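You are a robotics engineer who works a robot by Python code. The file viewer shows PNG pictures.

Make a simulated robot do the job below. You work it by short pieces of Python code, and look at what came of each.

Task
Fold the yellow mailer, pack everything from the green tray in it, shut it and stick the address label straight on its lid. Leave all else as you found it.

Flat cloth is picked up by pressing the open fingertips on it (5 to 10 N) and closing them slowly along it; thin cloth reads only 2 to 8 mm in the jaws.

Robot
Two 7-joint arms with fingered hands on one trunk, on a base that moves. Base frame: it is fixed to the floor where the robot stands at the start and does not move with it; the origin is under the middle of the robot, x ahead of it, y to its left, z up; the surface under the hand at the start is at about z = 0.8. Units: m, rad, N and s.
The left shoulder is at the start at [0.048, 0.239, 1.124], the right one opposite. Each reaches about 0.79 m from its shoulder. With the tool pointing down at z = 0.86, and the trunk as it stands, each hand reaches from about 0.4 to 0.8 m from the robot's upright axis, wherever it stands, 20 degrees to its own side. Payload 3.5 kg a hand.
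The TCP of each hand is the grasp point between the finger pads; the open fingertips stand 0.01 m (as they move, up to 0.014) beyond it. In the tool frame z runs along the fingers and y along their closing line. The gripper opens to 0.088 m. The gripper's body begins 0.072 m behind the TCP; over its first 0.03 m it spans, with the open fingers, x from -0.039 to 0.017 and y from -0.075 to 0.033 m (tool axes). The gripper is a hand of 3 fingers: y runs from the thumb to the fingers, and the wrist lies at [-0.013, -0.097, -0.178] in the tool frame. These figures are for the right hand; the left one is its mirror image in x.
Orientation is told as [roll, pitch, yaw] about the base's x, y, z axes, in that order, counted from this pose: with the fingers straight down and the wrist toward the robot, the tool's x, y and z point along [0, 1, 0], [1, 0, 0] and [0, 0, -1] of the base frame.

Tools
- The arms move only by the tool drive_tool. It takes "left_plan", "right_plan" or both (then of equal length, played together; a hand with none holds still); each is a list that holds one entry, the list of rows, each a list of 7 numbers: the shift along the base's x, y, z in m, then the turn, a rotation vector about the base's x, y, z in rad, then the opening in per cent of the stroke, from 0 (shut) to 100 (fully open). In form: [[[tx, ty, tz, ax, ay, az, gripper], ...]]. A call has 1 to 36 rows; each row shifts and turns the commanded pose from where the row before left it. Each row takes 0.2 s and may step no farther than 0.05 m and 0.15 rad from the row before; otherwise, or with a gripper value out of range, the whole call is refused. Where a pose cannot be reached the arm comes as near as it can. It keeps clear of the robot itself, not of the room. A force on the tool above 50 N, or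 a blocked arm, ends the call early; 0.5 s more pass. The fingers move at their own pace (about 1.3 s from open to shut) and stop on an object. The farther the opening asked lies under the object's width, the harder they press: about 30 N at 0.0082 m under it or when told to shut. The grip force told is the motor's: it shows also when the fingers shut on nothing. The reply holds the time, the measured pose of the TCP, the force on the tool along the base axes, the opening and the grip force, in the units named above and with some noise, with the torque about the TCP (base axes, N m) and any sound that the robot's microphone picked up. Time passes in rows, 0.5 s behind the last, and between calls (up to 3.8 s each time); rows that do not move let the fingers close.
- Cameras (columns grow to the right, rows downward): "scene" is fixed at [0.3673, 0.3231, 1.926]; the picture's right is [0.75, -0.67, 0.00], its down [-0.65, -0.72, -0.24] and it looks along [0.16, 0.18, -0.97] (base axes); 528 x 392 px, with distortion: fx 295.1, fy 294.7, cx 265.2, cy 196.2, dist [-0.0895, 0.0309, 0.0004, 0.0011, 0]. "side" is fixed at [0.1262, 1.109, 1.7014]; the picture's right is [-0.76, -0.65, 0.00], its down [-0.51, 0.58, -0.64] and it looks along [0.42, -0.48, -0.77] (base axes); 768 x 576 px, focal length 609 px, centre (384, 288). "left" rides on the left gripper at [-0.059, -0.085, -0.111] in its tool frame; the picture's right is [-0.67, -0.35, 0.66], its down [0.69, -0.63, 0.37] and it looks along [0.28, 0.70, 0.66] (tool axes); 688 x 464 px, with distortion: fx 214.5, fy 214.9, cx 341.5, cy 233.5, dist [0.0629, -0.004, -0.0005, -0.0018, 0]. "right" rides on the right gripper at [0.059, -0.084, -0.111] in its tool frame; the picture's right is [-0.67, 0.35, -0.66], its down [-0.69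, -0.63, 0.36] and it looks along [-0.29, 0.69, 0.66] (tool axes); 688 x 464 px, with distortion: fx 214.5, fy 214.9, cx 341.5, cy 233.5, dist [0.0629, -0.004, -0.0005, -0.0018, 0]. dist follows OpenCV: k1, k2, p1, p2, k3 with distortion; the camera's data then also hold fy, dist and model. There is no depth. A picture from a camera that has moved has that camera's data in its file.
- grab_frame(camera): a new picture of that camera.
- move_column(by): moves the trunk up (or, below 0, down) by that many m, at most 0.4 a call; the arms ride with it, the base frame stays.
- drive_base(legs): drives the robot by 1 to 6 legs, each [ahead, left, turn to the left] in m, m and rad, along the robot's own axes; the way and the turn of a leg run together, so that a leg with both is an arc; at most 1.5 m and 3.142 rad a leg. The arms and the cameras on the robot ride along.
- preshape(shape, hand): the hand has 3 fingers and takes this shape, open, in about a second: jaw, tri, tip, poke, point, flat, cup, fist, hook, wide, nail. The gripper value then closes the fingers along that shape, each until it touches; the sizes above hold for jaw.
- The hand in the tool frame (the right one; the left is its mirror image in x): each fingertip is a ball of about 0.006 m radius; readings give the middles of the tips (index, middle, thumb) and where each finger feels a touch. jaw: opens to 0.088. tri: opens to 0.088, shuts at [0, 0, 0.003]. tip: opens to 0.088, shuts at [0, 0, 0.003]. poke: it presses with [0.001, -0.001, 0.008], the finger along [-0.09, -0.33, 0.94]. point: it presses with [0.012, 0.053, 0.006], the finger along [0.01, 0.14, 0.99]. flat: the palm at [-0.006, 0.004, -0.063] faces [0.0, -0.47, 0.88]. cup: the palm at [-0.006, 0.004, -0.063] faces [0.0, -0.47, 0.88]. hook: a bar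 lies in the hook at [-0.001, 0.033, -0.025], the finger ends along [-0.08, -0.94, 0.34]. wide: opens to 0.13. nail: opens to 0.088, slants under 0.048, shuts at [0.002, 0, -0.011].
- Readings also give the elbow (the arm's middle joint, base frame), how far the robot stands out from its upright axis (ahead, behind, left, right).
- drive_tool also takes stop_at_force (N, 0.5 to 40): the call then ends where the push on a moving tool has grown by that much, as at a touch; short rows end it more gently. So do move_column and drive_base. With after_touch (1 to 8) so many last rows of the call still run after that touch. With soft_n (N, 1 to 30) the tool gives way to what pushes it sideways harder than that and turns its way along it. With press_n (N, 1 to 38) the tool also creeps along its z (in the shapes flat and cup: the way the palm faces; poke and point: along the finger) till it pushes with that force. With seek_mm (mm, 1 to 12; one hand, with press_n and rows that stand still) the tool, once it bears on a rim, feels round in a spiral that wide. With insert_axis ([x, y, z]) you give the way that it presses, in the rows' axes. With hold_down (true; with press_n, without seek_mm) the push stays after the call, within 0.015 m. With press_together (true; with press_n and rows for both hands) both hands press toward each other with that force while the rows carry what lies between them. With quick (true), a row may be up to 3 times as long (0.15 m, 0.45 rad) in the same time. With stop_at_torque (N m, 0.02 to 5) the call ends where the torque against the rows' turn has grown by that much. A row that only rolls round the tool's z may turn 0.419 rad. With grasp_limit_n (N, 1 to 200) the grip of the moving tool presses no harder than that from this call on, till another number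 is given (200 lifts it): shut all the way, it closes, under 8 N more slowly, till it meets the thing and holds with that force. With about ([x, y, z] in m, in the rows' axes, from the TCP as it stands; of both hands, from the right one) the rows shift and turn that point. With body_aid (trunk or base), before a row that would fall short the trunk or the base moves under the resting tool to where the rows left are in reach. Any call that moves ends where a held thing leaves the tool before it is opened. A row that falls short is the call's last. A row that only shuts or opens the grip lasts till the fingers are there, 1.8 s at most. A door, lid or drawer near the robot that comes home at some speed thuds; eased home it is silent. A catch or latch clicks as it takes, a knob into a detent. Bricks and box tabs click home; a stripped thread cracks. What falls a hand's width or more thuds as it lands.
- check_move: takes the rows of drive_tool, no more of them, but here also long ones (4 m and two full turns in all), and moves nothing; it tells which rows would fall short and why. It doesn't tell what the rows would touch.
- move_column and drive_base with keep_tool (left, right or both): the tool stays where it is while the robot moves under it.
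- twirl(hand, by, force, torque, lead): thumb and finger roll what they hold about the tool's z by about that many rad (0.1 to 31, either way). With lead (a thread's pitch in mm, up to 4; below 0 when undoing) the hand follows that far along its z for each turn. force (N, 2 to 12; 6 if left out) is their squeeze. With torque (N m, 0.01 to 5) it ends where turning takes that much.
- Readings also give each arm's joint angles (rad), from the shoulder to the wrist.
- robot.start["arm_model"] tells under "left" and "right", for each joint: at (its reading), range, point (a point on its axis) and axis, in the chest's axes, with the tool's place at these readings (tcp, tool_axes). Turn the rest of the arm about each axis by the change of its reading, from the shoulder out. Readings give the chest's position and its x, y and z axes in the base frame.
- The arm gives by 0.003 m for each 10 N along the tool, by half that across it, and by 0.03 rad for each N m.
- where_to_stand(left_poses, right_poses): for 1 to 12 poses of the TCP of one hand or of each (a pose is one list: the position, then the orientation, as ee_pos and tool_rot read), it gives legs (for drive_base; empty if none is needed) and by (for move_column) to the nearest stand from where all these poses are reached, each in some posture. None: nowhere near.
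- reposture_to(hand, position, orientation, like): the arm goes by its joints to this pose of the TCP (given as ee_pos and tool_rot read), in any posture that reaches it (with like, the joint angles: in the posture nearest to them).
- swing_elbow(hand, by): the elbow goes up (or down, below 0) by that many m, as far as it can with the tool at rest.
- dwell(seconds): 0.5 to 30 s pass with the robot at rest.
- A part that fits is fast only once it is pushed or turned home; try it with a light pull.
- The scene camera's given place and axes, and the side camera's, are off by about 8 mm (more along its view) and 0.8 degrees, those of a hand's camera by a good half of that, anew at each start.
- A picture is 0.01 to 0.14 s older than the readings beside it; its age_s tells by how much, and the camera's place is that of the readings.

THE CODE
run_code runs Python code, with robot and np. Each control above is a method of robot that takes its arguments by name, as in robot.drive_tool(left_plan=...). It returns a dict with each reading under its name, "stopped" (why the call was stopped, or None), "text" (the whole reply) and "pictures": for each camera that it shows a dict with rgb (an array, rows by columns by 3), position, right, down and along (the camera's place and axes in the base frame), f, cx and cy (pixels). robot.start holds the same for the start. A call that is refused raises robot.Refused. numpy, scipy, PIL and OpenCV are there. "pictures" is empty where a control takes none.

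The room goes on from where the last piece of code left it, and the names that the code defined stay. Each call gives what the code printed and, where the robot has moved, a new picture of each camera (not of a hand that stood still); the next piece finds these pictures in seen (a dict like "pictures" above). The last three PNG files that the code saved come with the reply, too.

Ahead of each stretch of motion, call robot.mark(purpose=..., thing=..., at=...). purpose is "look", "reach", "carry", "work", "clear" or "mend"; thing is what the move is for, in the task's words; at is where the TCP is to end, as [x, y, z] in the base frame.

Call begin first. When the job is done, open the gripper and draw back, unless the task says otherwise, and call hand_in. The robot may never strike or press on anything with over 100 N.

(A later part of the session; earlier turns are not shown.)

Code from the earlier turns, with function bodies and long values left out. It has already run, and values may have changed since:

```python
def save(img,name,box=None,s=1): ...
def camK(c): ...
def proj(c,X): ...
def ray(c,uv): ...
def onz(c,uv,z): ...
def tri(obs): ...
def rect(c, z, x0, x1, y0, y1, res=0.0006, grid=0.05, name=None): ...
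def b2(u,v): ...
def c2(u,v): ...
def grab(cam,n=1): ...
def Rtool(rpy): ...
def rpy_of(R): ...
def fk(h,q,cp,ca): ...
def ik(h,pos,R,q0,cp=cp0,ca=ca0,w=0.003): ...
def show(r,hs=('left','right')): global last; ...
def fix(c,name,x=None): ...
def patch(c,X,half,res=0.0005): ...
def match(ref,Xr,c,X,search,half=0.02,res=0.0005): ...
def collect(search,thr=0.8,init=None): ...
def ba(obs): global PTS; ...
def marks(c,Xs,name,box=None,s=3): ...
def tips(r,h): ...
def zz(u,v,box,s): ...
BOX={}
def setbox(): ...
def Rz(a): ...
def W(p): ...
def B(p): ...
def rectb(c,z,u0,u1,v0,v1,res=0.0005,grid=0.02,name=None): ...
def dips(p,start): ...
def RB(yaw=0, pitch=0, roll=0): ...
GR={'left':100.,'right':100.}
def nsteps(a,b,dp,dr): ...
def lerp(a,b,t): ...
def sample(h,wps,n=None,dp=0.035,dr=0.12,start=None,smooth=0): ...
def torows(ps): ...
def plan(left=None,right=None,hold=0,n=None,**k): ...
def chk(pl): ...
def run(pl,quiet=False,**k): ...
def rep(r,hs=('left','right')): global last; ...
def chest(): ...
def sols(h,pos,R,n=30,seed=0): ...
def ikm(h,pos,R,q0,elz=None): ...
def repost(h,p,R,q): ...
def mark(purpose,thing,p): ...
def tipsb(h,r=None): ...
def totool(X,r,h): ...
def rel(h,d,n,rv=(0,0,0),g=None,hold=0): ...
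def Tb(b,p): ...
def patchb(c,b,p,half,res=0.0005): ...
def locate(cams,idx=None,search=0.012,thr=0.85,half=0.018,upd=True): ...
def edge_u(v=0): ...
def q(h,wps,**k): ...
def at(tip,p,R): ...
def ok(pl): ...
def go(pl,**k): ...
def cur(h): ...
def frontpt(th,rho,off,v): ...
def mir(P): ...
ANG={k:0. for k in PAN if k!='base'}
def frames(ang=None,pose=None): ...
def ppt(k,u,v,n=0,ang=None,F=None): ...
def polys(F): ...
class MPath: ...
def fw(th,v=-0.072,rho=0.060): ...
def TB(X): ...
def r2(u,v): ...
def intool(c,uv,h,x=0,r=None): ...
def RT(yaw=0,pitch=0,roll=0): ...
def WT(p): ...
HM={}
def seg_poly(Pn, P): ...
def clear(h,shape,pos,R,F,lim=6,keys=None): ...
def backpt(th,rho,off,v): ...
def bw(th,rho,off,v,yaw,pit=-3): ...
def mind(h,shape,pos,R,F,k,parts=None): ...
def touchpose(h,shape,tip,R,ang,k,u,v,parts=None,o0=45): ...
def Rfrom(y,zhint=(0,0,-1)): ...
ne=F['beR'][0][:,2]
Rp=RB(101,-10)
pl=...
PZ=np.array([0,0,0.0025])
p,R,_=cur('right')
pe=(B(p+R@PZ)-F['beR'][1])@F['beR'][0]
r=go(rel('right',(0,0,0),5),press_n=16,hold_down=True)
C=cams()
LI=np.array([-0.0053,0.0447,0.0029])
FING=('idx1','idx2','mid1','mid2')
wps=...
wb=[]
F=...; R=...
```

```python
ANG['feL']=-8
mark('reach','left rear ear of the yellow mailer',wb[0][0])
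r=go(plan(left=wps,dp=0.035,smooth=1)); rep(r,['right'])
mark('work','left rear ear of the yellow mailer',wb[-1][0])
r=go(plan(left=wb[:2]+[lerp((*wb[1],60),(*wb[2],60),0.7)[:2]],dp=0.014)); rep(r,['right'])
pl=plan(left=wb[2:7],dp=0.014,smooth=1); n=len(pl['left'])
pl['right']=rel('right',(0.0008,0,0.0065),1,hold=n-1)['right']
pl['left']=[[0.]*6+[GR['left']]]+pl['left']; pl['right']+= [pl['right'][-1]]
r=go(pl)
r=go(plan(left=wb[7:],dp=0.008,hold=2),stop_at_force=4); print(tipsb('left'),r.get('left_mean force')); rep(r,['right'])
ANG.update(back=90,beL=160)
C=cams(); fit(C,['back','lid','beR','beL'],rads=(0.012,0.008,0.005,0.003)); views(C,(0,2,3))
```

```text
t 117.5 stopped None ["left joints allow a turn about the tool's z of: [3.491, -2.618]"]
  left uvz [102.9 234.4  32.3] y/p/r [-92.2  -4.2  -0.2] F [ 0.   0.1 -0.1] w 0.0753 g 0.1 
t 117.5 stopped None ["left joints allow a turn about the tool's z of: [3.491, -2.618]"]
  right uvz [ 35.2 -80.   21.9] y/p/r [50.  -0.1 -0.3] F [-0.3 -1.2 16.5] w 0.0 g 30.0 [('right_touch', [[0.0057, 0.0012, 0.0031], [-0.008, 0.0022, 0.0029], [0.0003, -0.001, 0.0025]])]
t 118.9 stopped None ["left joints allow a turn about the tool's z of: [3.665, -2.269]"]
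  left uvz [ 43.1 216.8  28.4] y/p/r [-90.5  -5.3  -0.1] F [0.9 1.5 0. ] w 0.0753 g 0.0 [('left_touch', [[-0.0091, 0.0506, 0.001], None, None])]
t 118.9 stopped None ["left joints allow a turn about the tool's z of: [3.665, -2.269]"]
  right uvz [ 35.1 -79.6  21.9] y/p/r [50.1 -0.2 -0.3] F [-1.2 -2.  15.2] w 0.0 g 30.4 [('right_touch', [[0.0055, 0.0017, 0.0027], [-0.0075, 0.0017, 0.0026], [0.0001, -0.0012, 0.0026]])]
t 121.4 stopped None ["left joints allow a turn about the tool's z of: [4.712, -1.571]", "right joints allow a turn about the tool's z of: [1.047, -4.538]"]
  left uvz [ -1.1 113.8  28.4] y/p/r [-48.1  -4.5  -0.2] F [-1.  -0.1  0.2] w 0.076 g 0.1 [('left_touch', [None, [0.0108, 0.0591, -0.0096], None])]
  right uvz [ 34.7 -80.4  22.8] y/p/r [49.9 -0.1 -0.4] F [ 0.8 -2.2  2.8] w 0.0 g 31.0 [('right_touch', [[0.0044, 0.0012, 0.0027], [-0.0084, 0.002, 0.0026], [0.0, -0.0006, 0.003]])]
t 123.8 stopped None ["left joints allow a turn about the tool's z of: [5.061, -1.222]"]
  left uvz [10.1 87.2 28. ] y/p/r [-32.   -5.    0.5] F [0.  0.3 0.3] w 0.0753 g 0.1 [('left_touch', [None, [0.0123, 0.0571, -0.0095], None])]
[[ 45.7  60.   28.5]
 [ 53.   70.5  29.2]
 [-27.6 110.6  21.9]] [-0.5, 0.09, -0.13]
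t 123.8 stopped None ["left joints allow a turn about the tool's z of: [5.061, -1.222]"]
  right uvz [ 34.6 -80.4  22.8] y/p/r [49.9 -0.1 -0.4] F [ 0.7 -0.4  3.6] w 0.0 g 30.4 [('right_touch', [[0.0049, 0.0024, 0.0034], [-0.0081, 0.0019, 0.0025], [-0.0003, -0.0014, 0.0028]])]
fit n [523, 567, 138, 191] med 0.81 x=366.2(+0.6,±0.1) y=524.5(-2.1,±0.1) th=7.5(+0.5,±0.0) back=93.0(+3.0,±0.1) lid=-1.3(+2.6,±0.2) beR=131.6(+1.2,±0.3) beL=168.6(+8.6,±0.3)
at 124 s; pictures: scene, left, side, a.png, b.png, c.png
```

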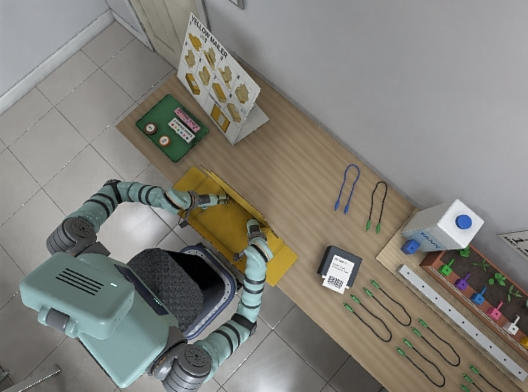

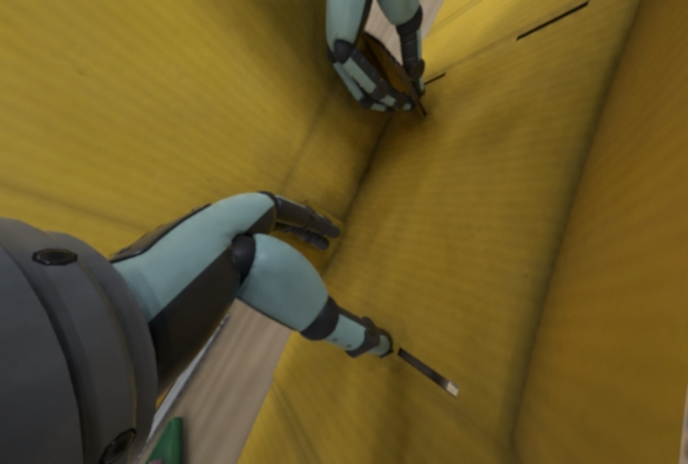

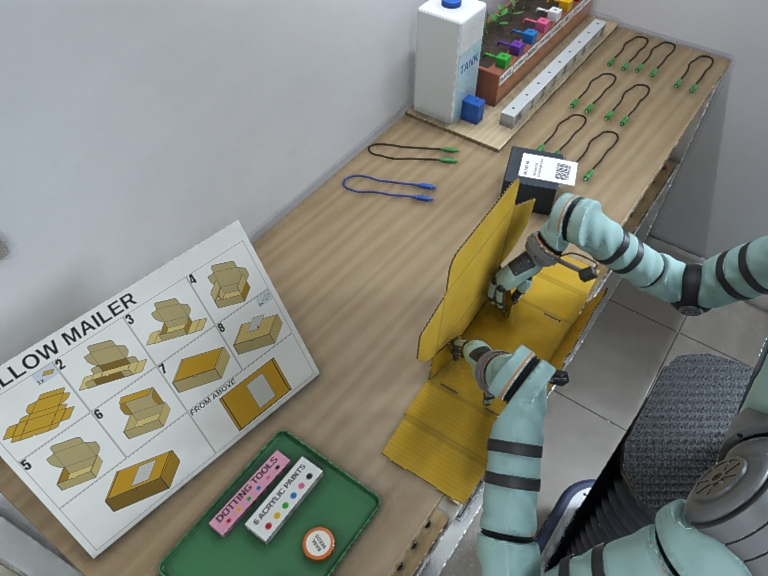

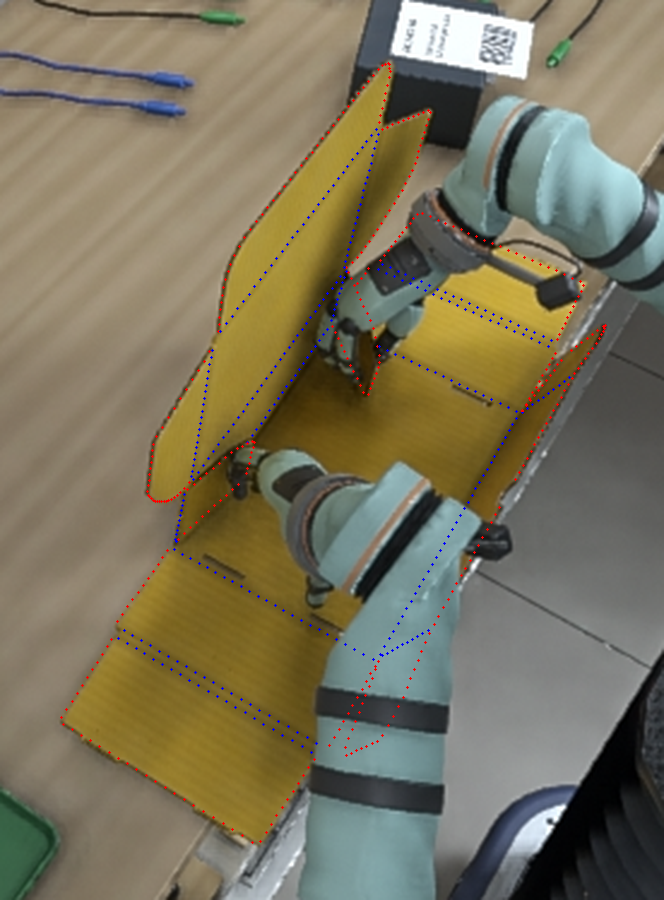

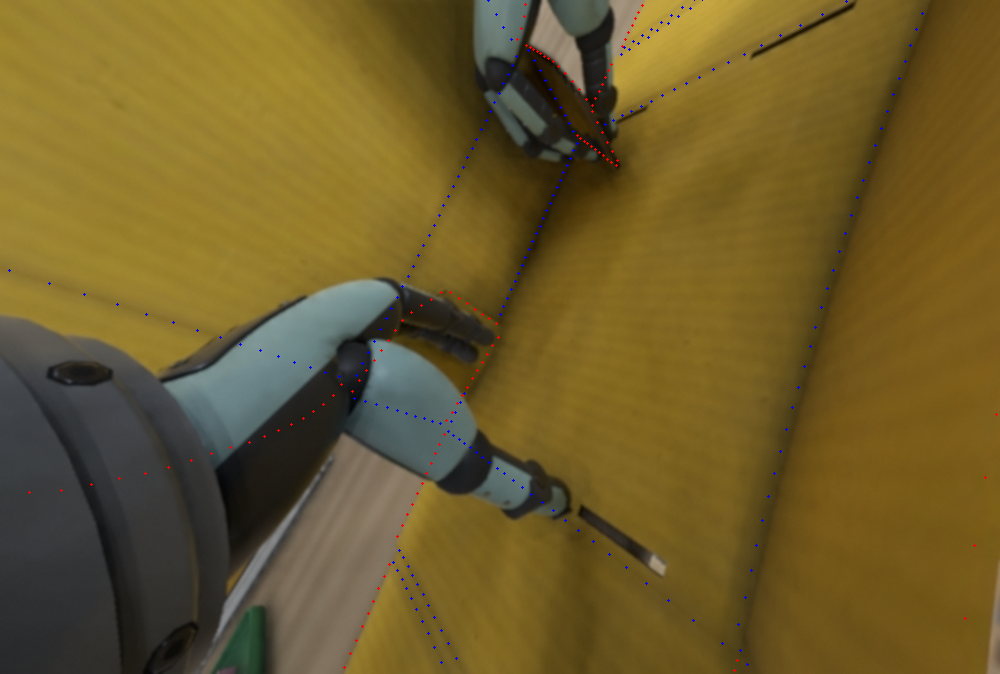

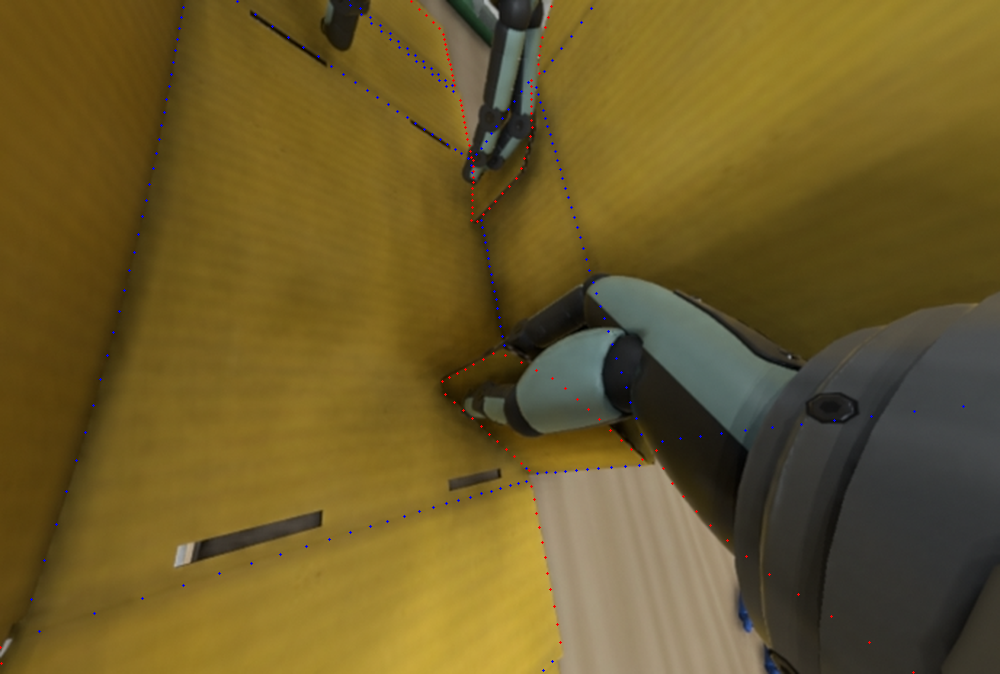

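```python
w2=[]
for ph,yaw,d in [(150,-42,66),(125,-58,66),(100,-75,66),(78,-86,66)]:
    a=dict(ANG); a.update(beL=ph); R=RB(yaw,-5)
    w2.append((touchpose('left','w60',LI,R,a,'beL',78.5+30,120+d,FING,o0=30)[0],R))
R=RB(-90,-5)
w2+=[(at(LI,[-0.01,0.175,0.035],R),R),(at(LI,[-0.07,0.218,0.035],R),R),(at(LI,[-0.112,0.218,0.028],R),R),(at(LI,[-0.122,0.19,0.022],R),R)]
pl=plan(left=w2,dp=0.022,smooth=1); n=len(pl['left']); pl['right']=rel('right',(0.0005,0,0.002),1,hold=n-1)['right']
mark('reach','left front ear of the yellow mailer',w2[-1][0])
r=go(pl); print(tipsb('left'))
ANG.update(back=91,beL=92)
C=cams(); fit(C,['back','lid','beR','beL'],rads=(0.015,0.012,0.008,0.005,0.003)); fit(C,['front','feL','beL'],rads=(0.008,0.005,0.003)); views(C,(0,2,3))
```

```text
t 128.4 stopped None ["left joints allow a turn about the tool's z of: [3.316, -0.698]", "right joints allow a turn about the tool's z of: [1.047, -4.538]"]
  left uvz [-115.9  236.7   21.7] y/p/r [-89.7  -5.   -0.3] F [0.3 0.4 0.2] w 0.0765 g 0.0 
  right uvz [ 34.6 -79.3  24.9] y/p/r [49.5  0.1 -0.3] F [-0.  -0.1  1.9] w 0.0 g 29.8 [('right_touch', [[0.0049, 0.0033, 0.003], [-0.0091, 0.0022, 0.0034], [0.0002, -0.0006, 0.0033]])]
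[[-119.9  192.2   22.2]
 [-106.6  190.1   21.3]
 [-116.4  281.1   15.6]]
fit n [593, 601, 272, 177] med 0.81 x=361.4(-4.8,±0.1) y=521.5(-3.0,±0.1) th=10.0(+2.4,±0.0) back=91.0(-0.0,±0.2) lid=-1.1(+0.3,±0.2) beR=135.1(+3.4,±0.4) beL=89.0(-3.0,±0.4)
fit n [593, 598, 275, 177] med 0.72 x=361.9(+0.4,±0.1) y=521.6(+0.1,±0.1) th=9.9(-0.0,±0.0) front=67.8(-1.8,±0.1) feL=-9.3(-1.3,±0.3) beL=89.3(+0.2,±0.4)
at 128 s; pictures: scene, left, side, a.png, b.png, c.png
```

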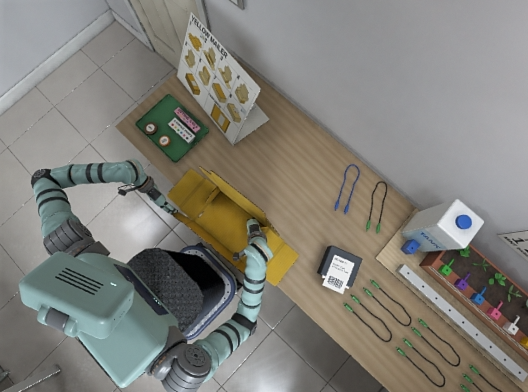

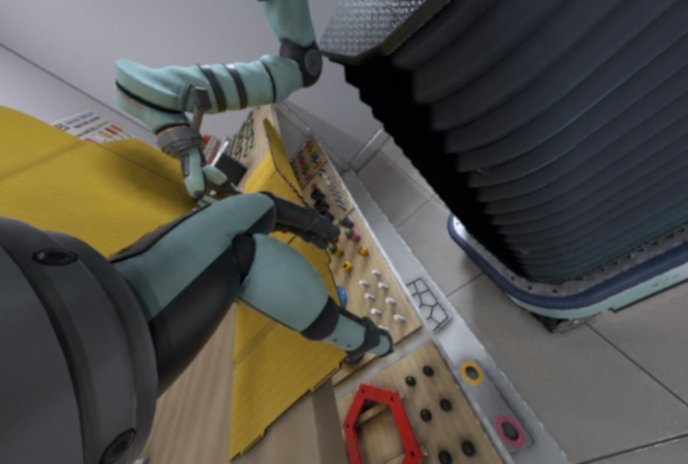

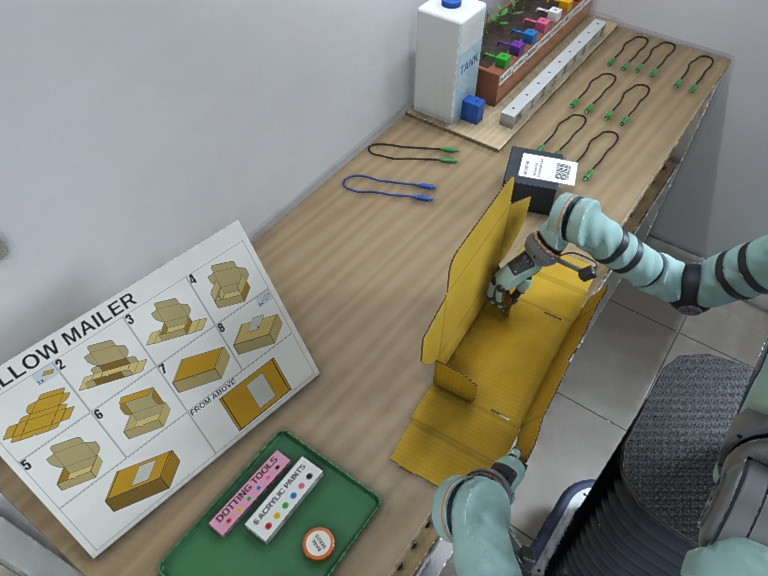

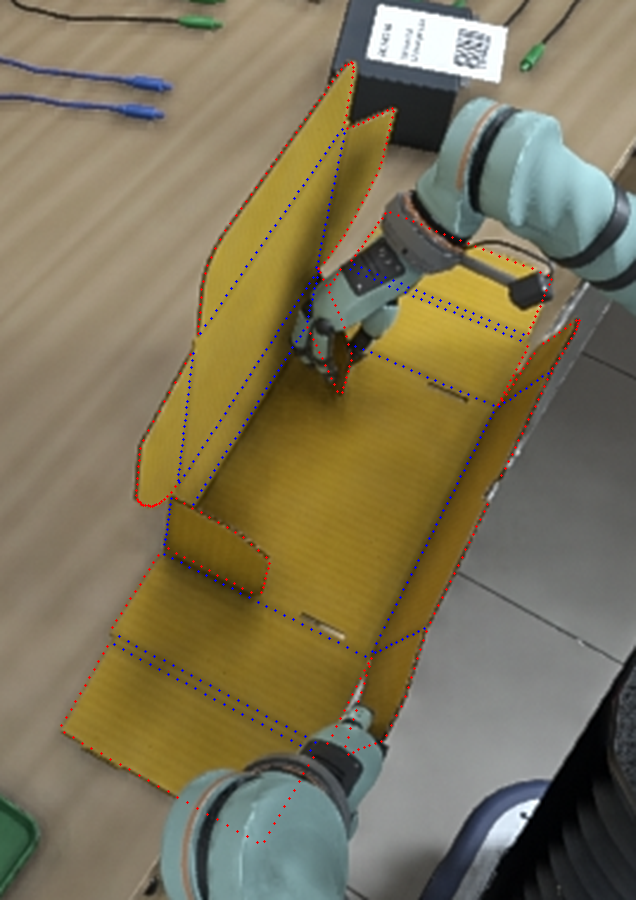

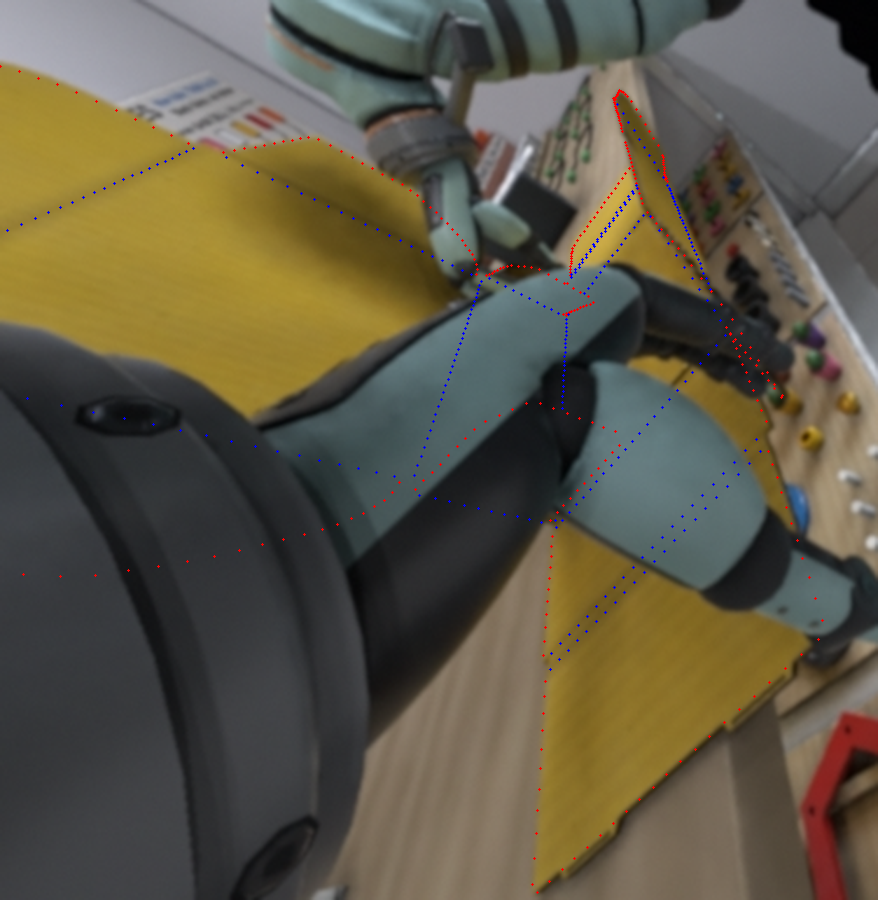

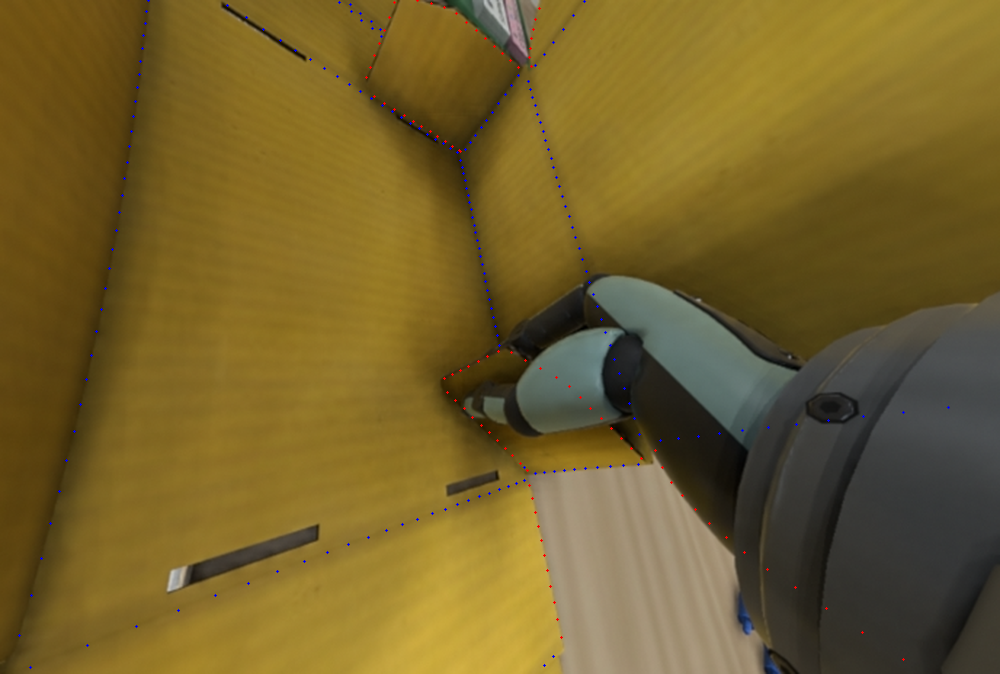

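```python
p,R,_=cur('left'); print(tipsb('left'),clear('left','w60',p,R,frames(),10),edge_u(-0.2),edge_u(0),edge_u(0.27))
overlay(C[0],'a.png',(470,390,590,510),8,extra=tips(last,'left')); overlay(C[1],'b.png',(140,170,220,250),12,extra=tips(last,'left')); save(C[2]['rgb'],'c.png',(230,100,420,330),4.5)
```

```text
[[-107.   199.2   22.2]
 [ -93.8  196.6   21.3]
 [ -99.8  287.9   15.6]] ['idx1-feL 6+', 'idx2-feL -1-', 'mid2-feL 0+', 'th-table 9'] -0.06251234550185886 -0.04674371017574545 -0.025456052485492327
at 128 s; pictures: a.png, b.png, c.png
```

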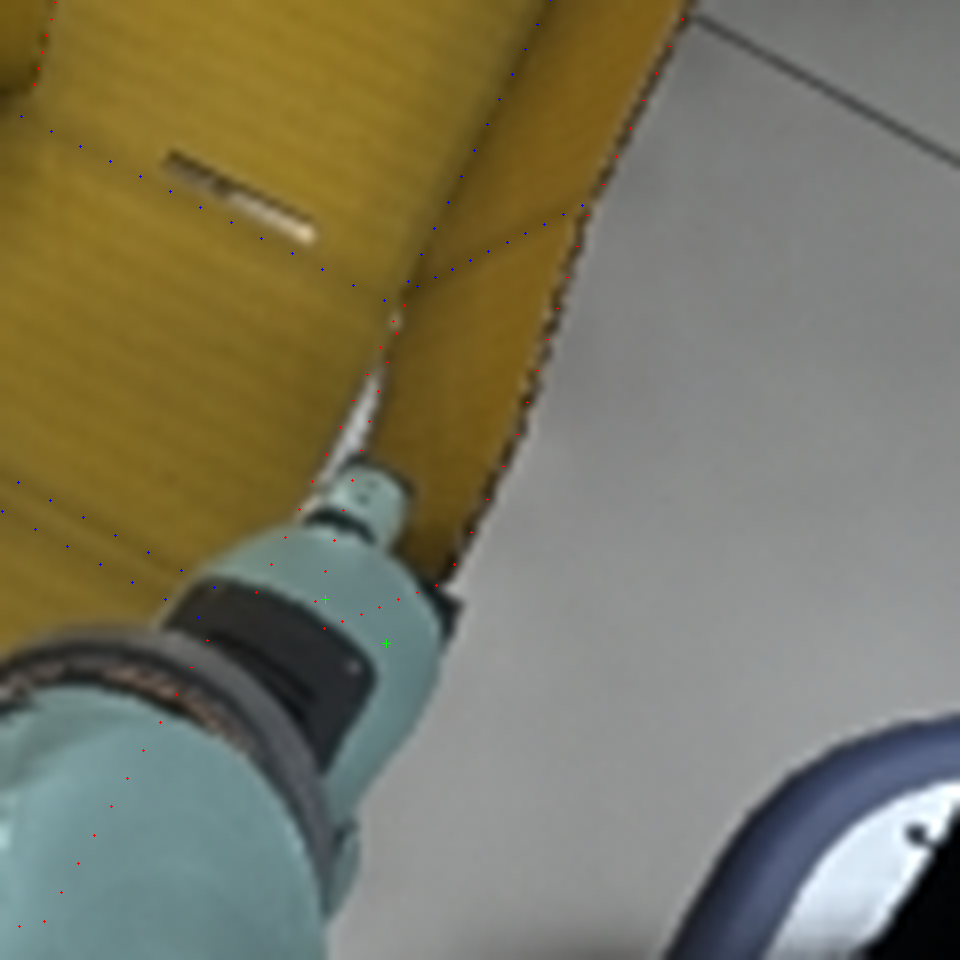

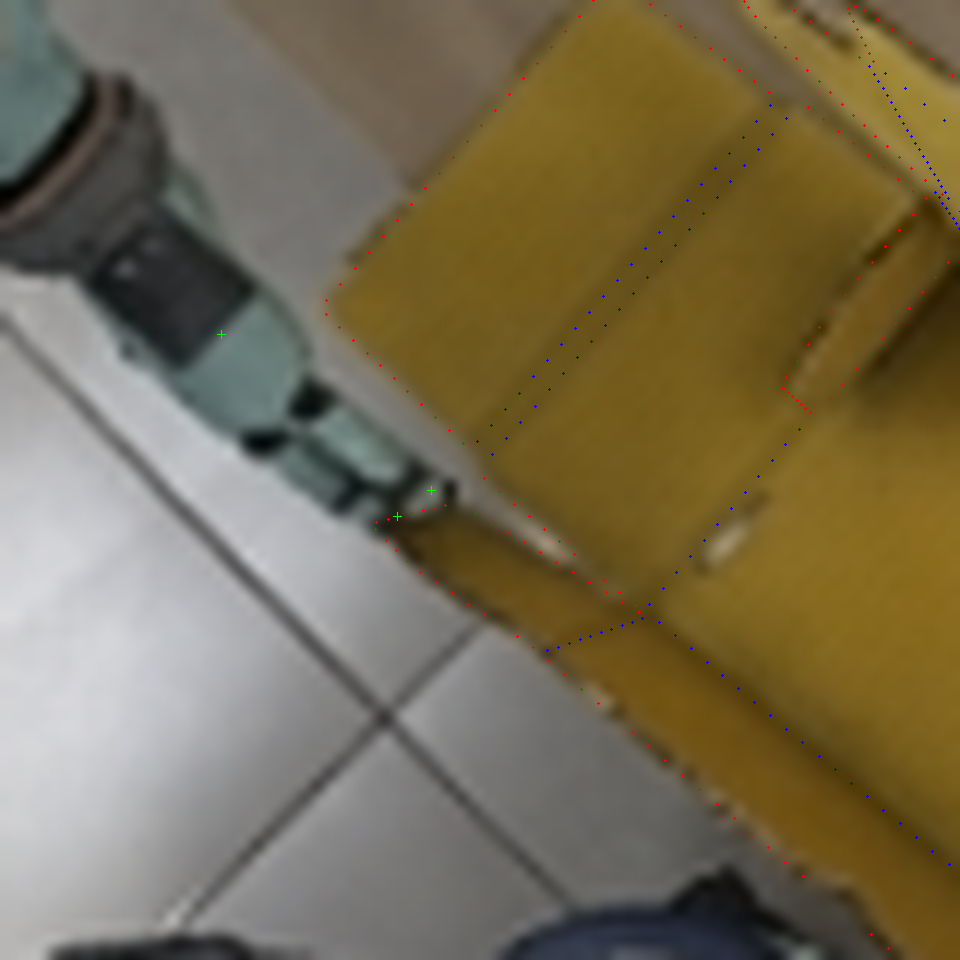

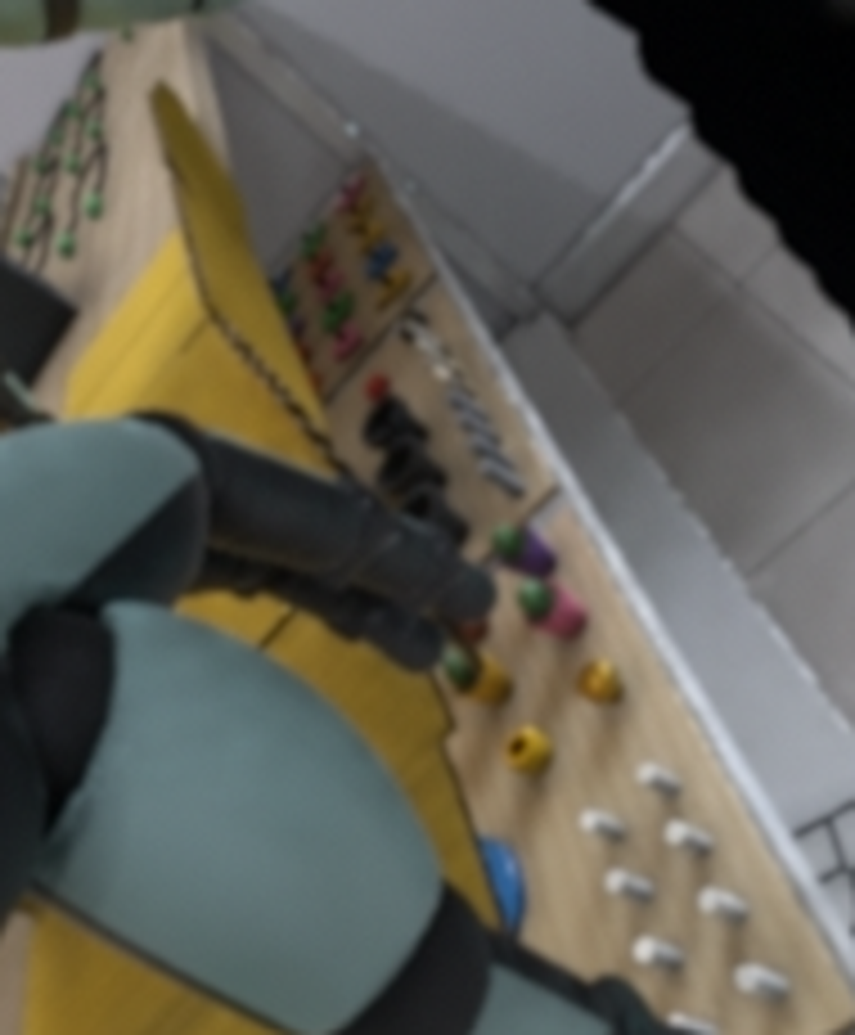

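```python
R=RB(-90,-5)
wf=[]
for ph,yaw,d,fr in [(-9,-88,62,68),(15,-86,62,72),(45,-88,64,74),(75,-92,64,74),(100,-98,66,73),(120,-104,66,72),(140,-108,66,70),(155,-110,66,69),(167,-110,66,68)]:
    a=dict(ANG); a.update(feL=ph,front=fr); R=RB(yaw,-5)
    pos,o,F=touchpose('left','w60',LI,R,a,'feL',-80-20,120+d,FING,o0=50)
    wf.append((pos,R)); print(ph,o,(B(pos+R@LI)*1000).round(0),clear('left','w60',pos,R,F,5))
R=RB(-88,-5); i0=B(wf[0][0]+R@LI)
wa=[(at(LI,[-0.112,0.222,0.022],R),R),(at(LI,[i0[0]-0.006,0.22,0.02],R),R),(at(LI,[i0[0]-0.006,0.186,i0[2]],R),R)]
print(ok(plan(left=wa+wf)))
```

```text
-9 42.0 [-135.  175.    1.] ['idx2-table -4', 'mid1-feL -0-', 'mid2-table -5', 'th-table -13']
15 34.0 [-102.  189.   16.] ['mid1-feL -0-', 'mid2-feL 1-', 'th-table 2']
45 25.5 [-59. 183.  28.] ['mid1-feL -0-', 'mid2-feL 1-']
75 11.5 [-29. 148.  37.] ['idx2-feL 4-', 'mid1-feL 3-', 'mid2-feL -0-']
100 7.5 [-22. 116.  40.] ['idx2-feL -0-', 'mid2-feL 1-', 'mid2-beL 5+']
120 7.5 [-28.  93.  40.] ['idx2-feL -0-', 'mid2-feL 4-']
140 7.5 [-42.  74.  37.] ['idx2-feL -0-']
155 7.5 [-55.  63.  33.] ['idx2-feL -0-']
167 7.5 [-67.  57.  29.] ['idx2-feL -0-']
True
at 128 s; pictures: scene, side
```

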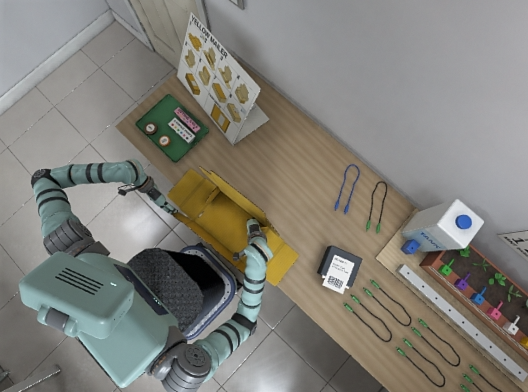

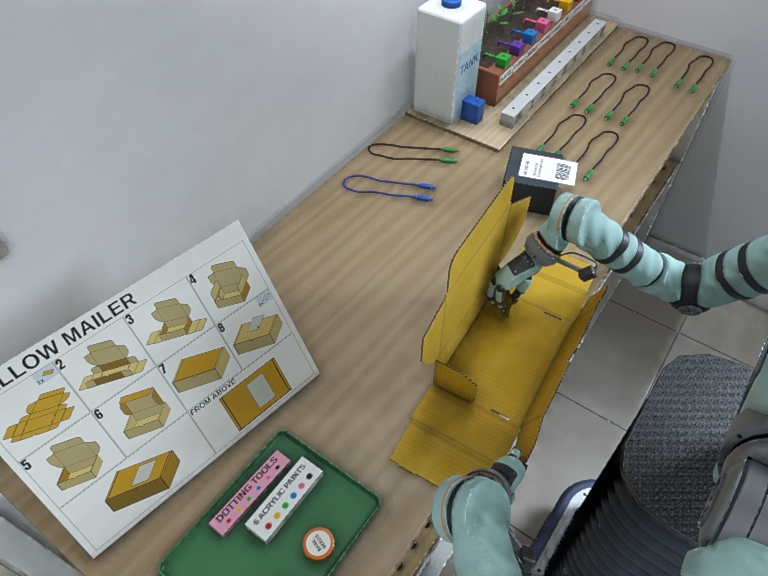

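```python
R=RB(-88,-3)
mark('mend','left front ear of the yellow mailer: get round to its outer side',at(LI,[-0.140,0.18,0.025],R))
r=go(plan(left=[(at(LI,[-0.110,0.224,0.024],R),R),(at(LI,[-0.141,0.222,0.025],R),R),(at(LI,[-0.141,0.181,0.025],R),R)],dp=0.021))
mark('work','pin the yellow mailer by its right rear ear',last['right_ee_pos'])
r=go(rel('right',(0,0,0),4),press_n=15,hold_down=True)
C=cams(); fit(C,['back','lid','beR','beL','front','feL'],rads=(0.006,0.004,0.003))
FP=[((-0.106,0.187,0.025),-86),((-0.064,0.179,0.029),-88),((-0.034,0.147,0.035),-92),((-0.029,0.116,0.037),-98),((-0.033,0.095,0.038),-104),((-0.046,0.077,0.035),-108),((-0.057,0.066,0.032),-110),((-0.068,0.060,0.029),-110)]
wf=[(at(LI,p,RB(y,-4)),RB(y,-4)) for p,y in FP]
mark('work','left front ear of the yellow mailer',wf[-1][0])
r=go(plan(left=wf[:6],dp=0.014,smooth=1))
r=go(plan(left=wf[6:],dp=0.008,hold=2),stop_at_force=4); print(tipsb('left'),r.get('left_mean force')); rep(r,['right'])
ANG.update(feL=160,front=66)
C=cams(); fit(C,['front','back','lid'],rads=(0.012,0.008,0.005)); fit(C,['front','feL','beL','back','lid'],rads=(0.012,0.008,0.005,0.003)); views(C,(0,2,3))
```

```text
t 129.8 stopped None ["left joints allow a turn about the tool's z of: [3.142, -0.175]"]
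  left uvz [-137.3  225.6   25. ] y/p/r [-88.5  -3.1   0.1] F [ 0.6  1.1 -0.3] w 0.0753 g 0.1 
t 130.9 stopped None ["right joints allow a turn about the tool's z of: [1.047, -4.538]"]
  right uvz [ 36.6 -78.   21.8] y/p/r [47.2 -0.3 -0.3] F [-0.  -0.1 15.7] w 0.0 g 30.0 [('right_touch', [[0.0043, 0.002, 0.0029], [-0.0101, 0.0011, 0.0027], [0.0, -0.0008, 0.0029]])]
fit n [613, 581, 221, 140] med 0.77 x=362.1(+0.3,±0.1) y=521.3(-0.3,±0.1) th=9.9(-0.1,±0.0) back=92.6(+1.6,±0.2) lid=-0.7(+0.3,±0.2) beR=136.0(+0.9,±0.4) beL=87.8(-1.4,±0.5) front=67.8(-0.0,±0.2) feL=-5.6(+3.7,±0.3)
t 134.5 stopped None ["left joints allow a turn about the tool's z of: [3.84, -2.094]"]
  left uvz [-26.7 117.5  36. ] y/p/r [-107.7   -3.6    0.2] F [-0.4  1.2  0.1] w 0.0764 g 0.1 [('left_touch', [[-0.0088, 0.0486, 0.0079], None, None])]
t 136.2 stopped None ["left joints allow a turn about the tool's z of: [4.014, -2.443]"]
  left uvz [-47.5 100.7  28.9] y/p/r [-109.8   -4.2   -0.2] F [ 0.7 -0.3 -0.1] w 0.0756 g 0.0 [('left_touch', [[-0.0076, 0.0497, 0.008], None, None])]
[[-68.   59.7  29.4]
 [-53.8  54.4  28.2]
 [-32.6 142.6  23.4]] [0.14, 0.47, -0.39]
t 136.2 stopped None ["left joints allow a turn about the tool's z of: [4.014, -2.443]"]
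  right uvz [ 36.4 -77.3  20.9] y/p/r [47.2 -0.2 -0.4] F [-1.  -0.7 15.5] w 0.0 g 30.2 [('right_touch', [[0.0055, 0.0012, 0.0029], [-0.0067, 0.0018, 0.0022], [0.0, -0.0011, 0.0031]])]
fit n [499, 550, 241, 157] med 0.89 x=362.4(+0.2,±0.1) y=520.3(-1.1,±0.1) th=9.9(+0.1,±0.0) front=68.6(+2.6,±0.2) back=92.8(+0.2,±0.2) lid=-1.0(-0.3,±0.2)
fit n [487, 550, 236, 160] med 0.81 x=362.9(+0.5,±0.1) y=520.9(+0.6,±0.1) th=9.9(-0.1,±0.0) front=68.1(-0.5,±0.2) feL=166.4(+6.4,±0.3) beL=89.5(+1.7,±0.3) back=93.1(+0.3,±0.2) lid=-1.3(-0.3,±0.2)
at 136 s; pictures: scene, left, side, a.png, b.png, c.png
```

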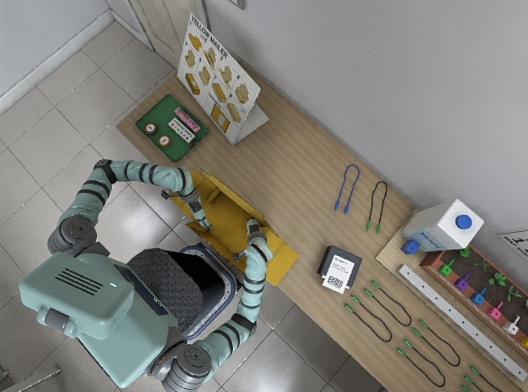

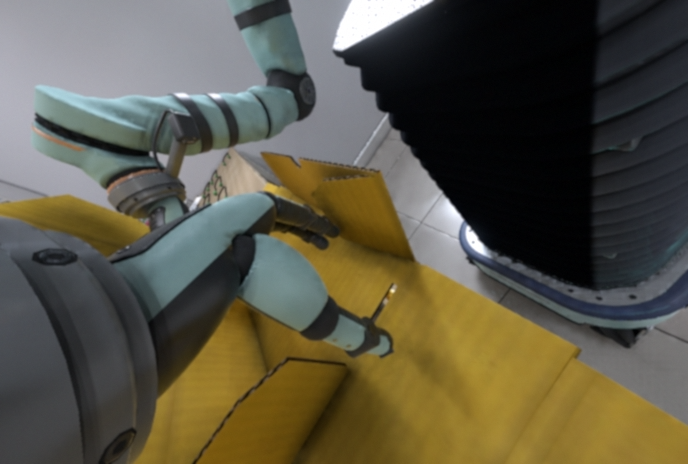

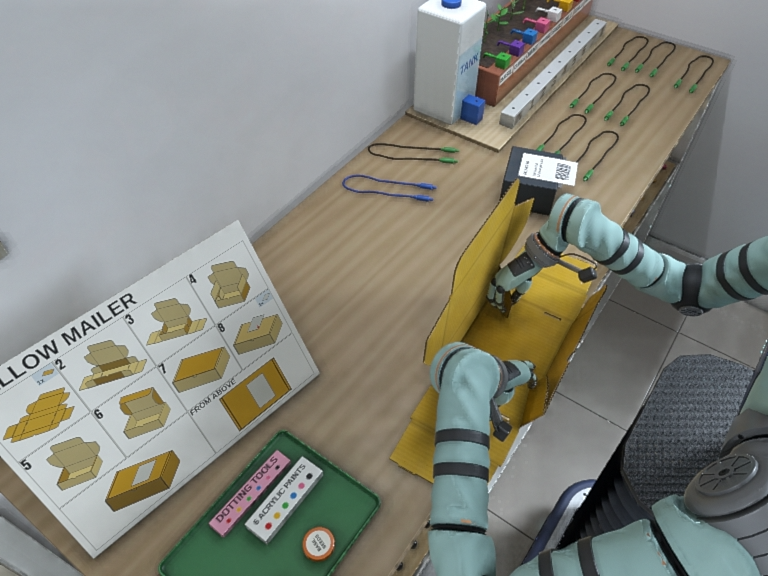

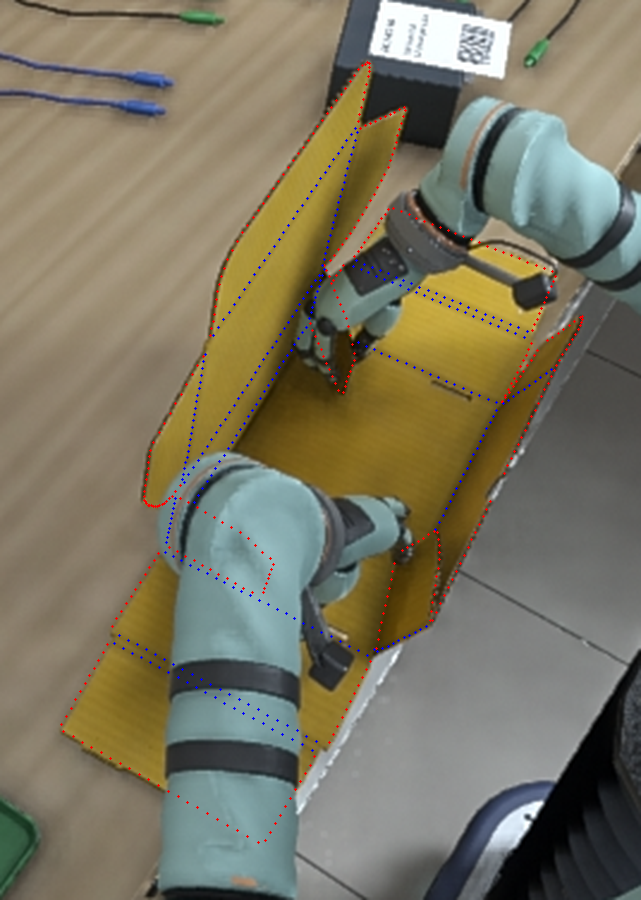

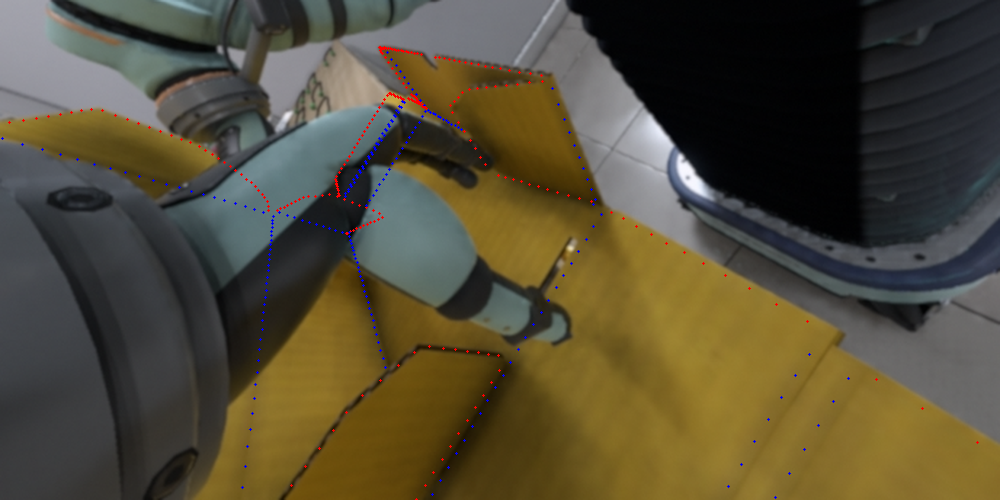

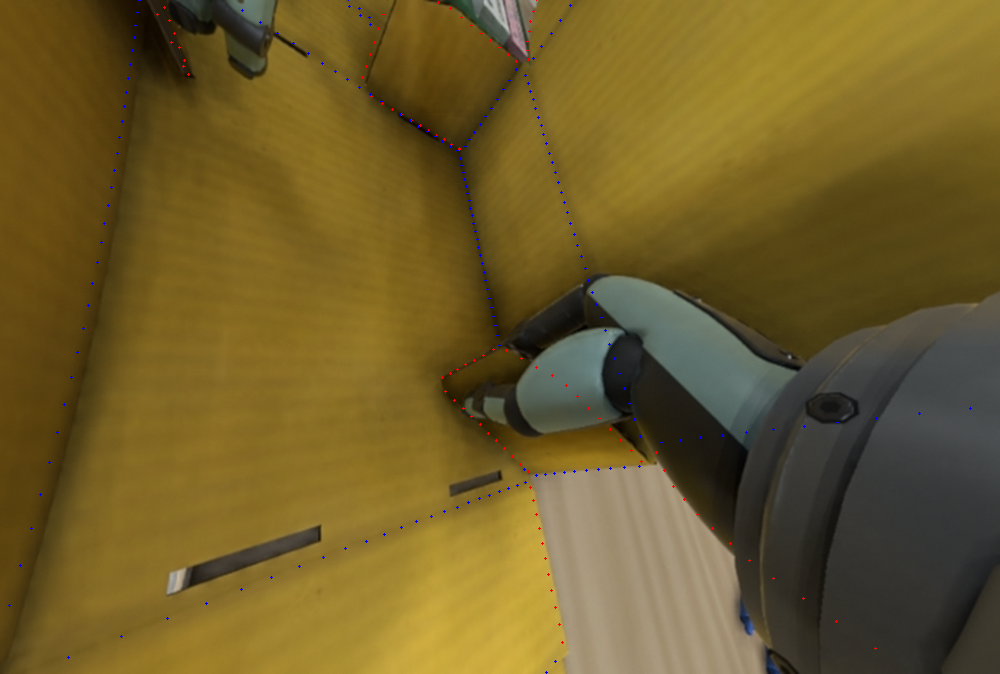

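```python
Rq=RB(-45,-8)
def lidpt(ang,d,v,off=0.0075):
    a=dict(ANG); a['lid']=ang; return ppt('lid',151+d,v*1000,off*1000,ang=a)
LM=np.array([0.0088,0.0446,0.003])
wl=[wf[5],wf[4],wf[3],(at(LI,[-0.034,0.147,0.045],RB(-92,-4)),RB(-92,-4)),(at(LI,[-0.025,0.155,0.11],RB(-80,-5)),RB(-80,-5)),(at(LM,[0.04,0.09,0.185],Rq),Rq)]
wp=[(at(LM,lidpt(a,110,0.075),Rq),Rq) for a in (-2,-14,-26,-37)]
for w in wl[3:]+wp[:1]:
    a=dict(ANG); a['feL']=88; print(clear('left','w60',w[0],w[1],frames(a),6))
mark('clear','left front ear of the yellow mailer',wl[-1][0])
r=go(plan(left=wl,dp=0.025,smooth=1))
ANG['feL']=88
C=cams(); fit(C,['front','feL','beL','back','lid'],rads=(0.012,0.008,0.005,0.003))
mark('work','lid of the yellow mailer: lean it back',wp[-1][0])
r=go(plan(left=wp,dp=0.018,hold=1)); rep(r,['right'])
ANG['lid']=-36
C=cams(); fit(C,['front','feL','beL','back','lid'],rads=(0.012,0.008,0.005,0.003)); views(C,(0,3))
```

```text
[]
[]
[]
['mid1-lid -4+', 'mid1-tuck -2+', 'mid2-lid -3+', 'mid2-tuck -1+']
t 139.0 stopped None ["left joints allow a turn about the tool's z of: [2.094, -1.047]"]
  left uvz [  2.9 116.9 181.5] y/p/r [-45.1  -7.6   0.1] F [-0.1 -1.  -0.4] w 0.0763 g 0.1 
fit n [456, 564, 457, 134] med 0.81 x=360.9(-2.0,±0.1) y=520.6(-0.3,±0.1) th=9.7(-0.1,±0.0) front=69.2(+1.1,±0.1) feL=86.0(-2.0,±0.3) beL=87.7(-1.8,±0.3) back=91.8(-1.3,±0.1) lid=0.0(+1.4,±0.2)
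t 140.8 stopped None ["left joints allow a turn about the tool's z of: [2.094, -1.222]"]
  left uvz [ 93.   98.9 165.2] y/p/r [-45.1  -8.2   0.2] F [-2.7 -0.4  1.3] w 0.0753 g 0.0 [('left_touch', [None, [0.0123, 0.0577, -0.0084], None])]
t 140.8 stopped None ["left joints allow a turn about the tool's z of: [2.094, -1.222]"]
  right uvz [ 38.  -77.9  22. ] y/p/r [47.3 -0.2 -0.4] F [ 0.7 -1.4 15.3] w 0.0 g 29.3 [('right_touch', [[0.0042, 0.0024, 0.0025], [-0.0102, 0.0011, 0.0013], [0.0001, -0.0002, 0.0035]])]
fit n [160, 348, 103, 78] med 1.17 x=362.7(+1.9,±0.2) y=528.2(+7.6,±0.2) th=6.4(-3.3,±0.1) front=77.1(+7.9,±0.4) feL=104.9(+18.9,±0.9) beL=84.5(-3.2,±0.4) back=94.1(+2.3,±0.3) lid=-38.6(-2.6,±0.4)
at 141 s; pictures: scene, left, side, a.png, b.png
```

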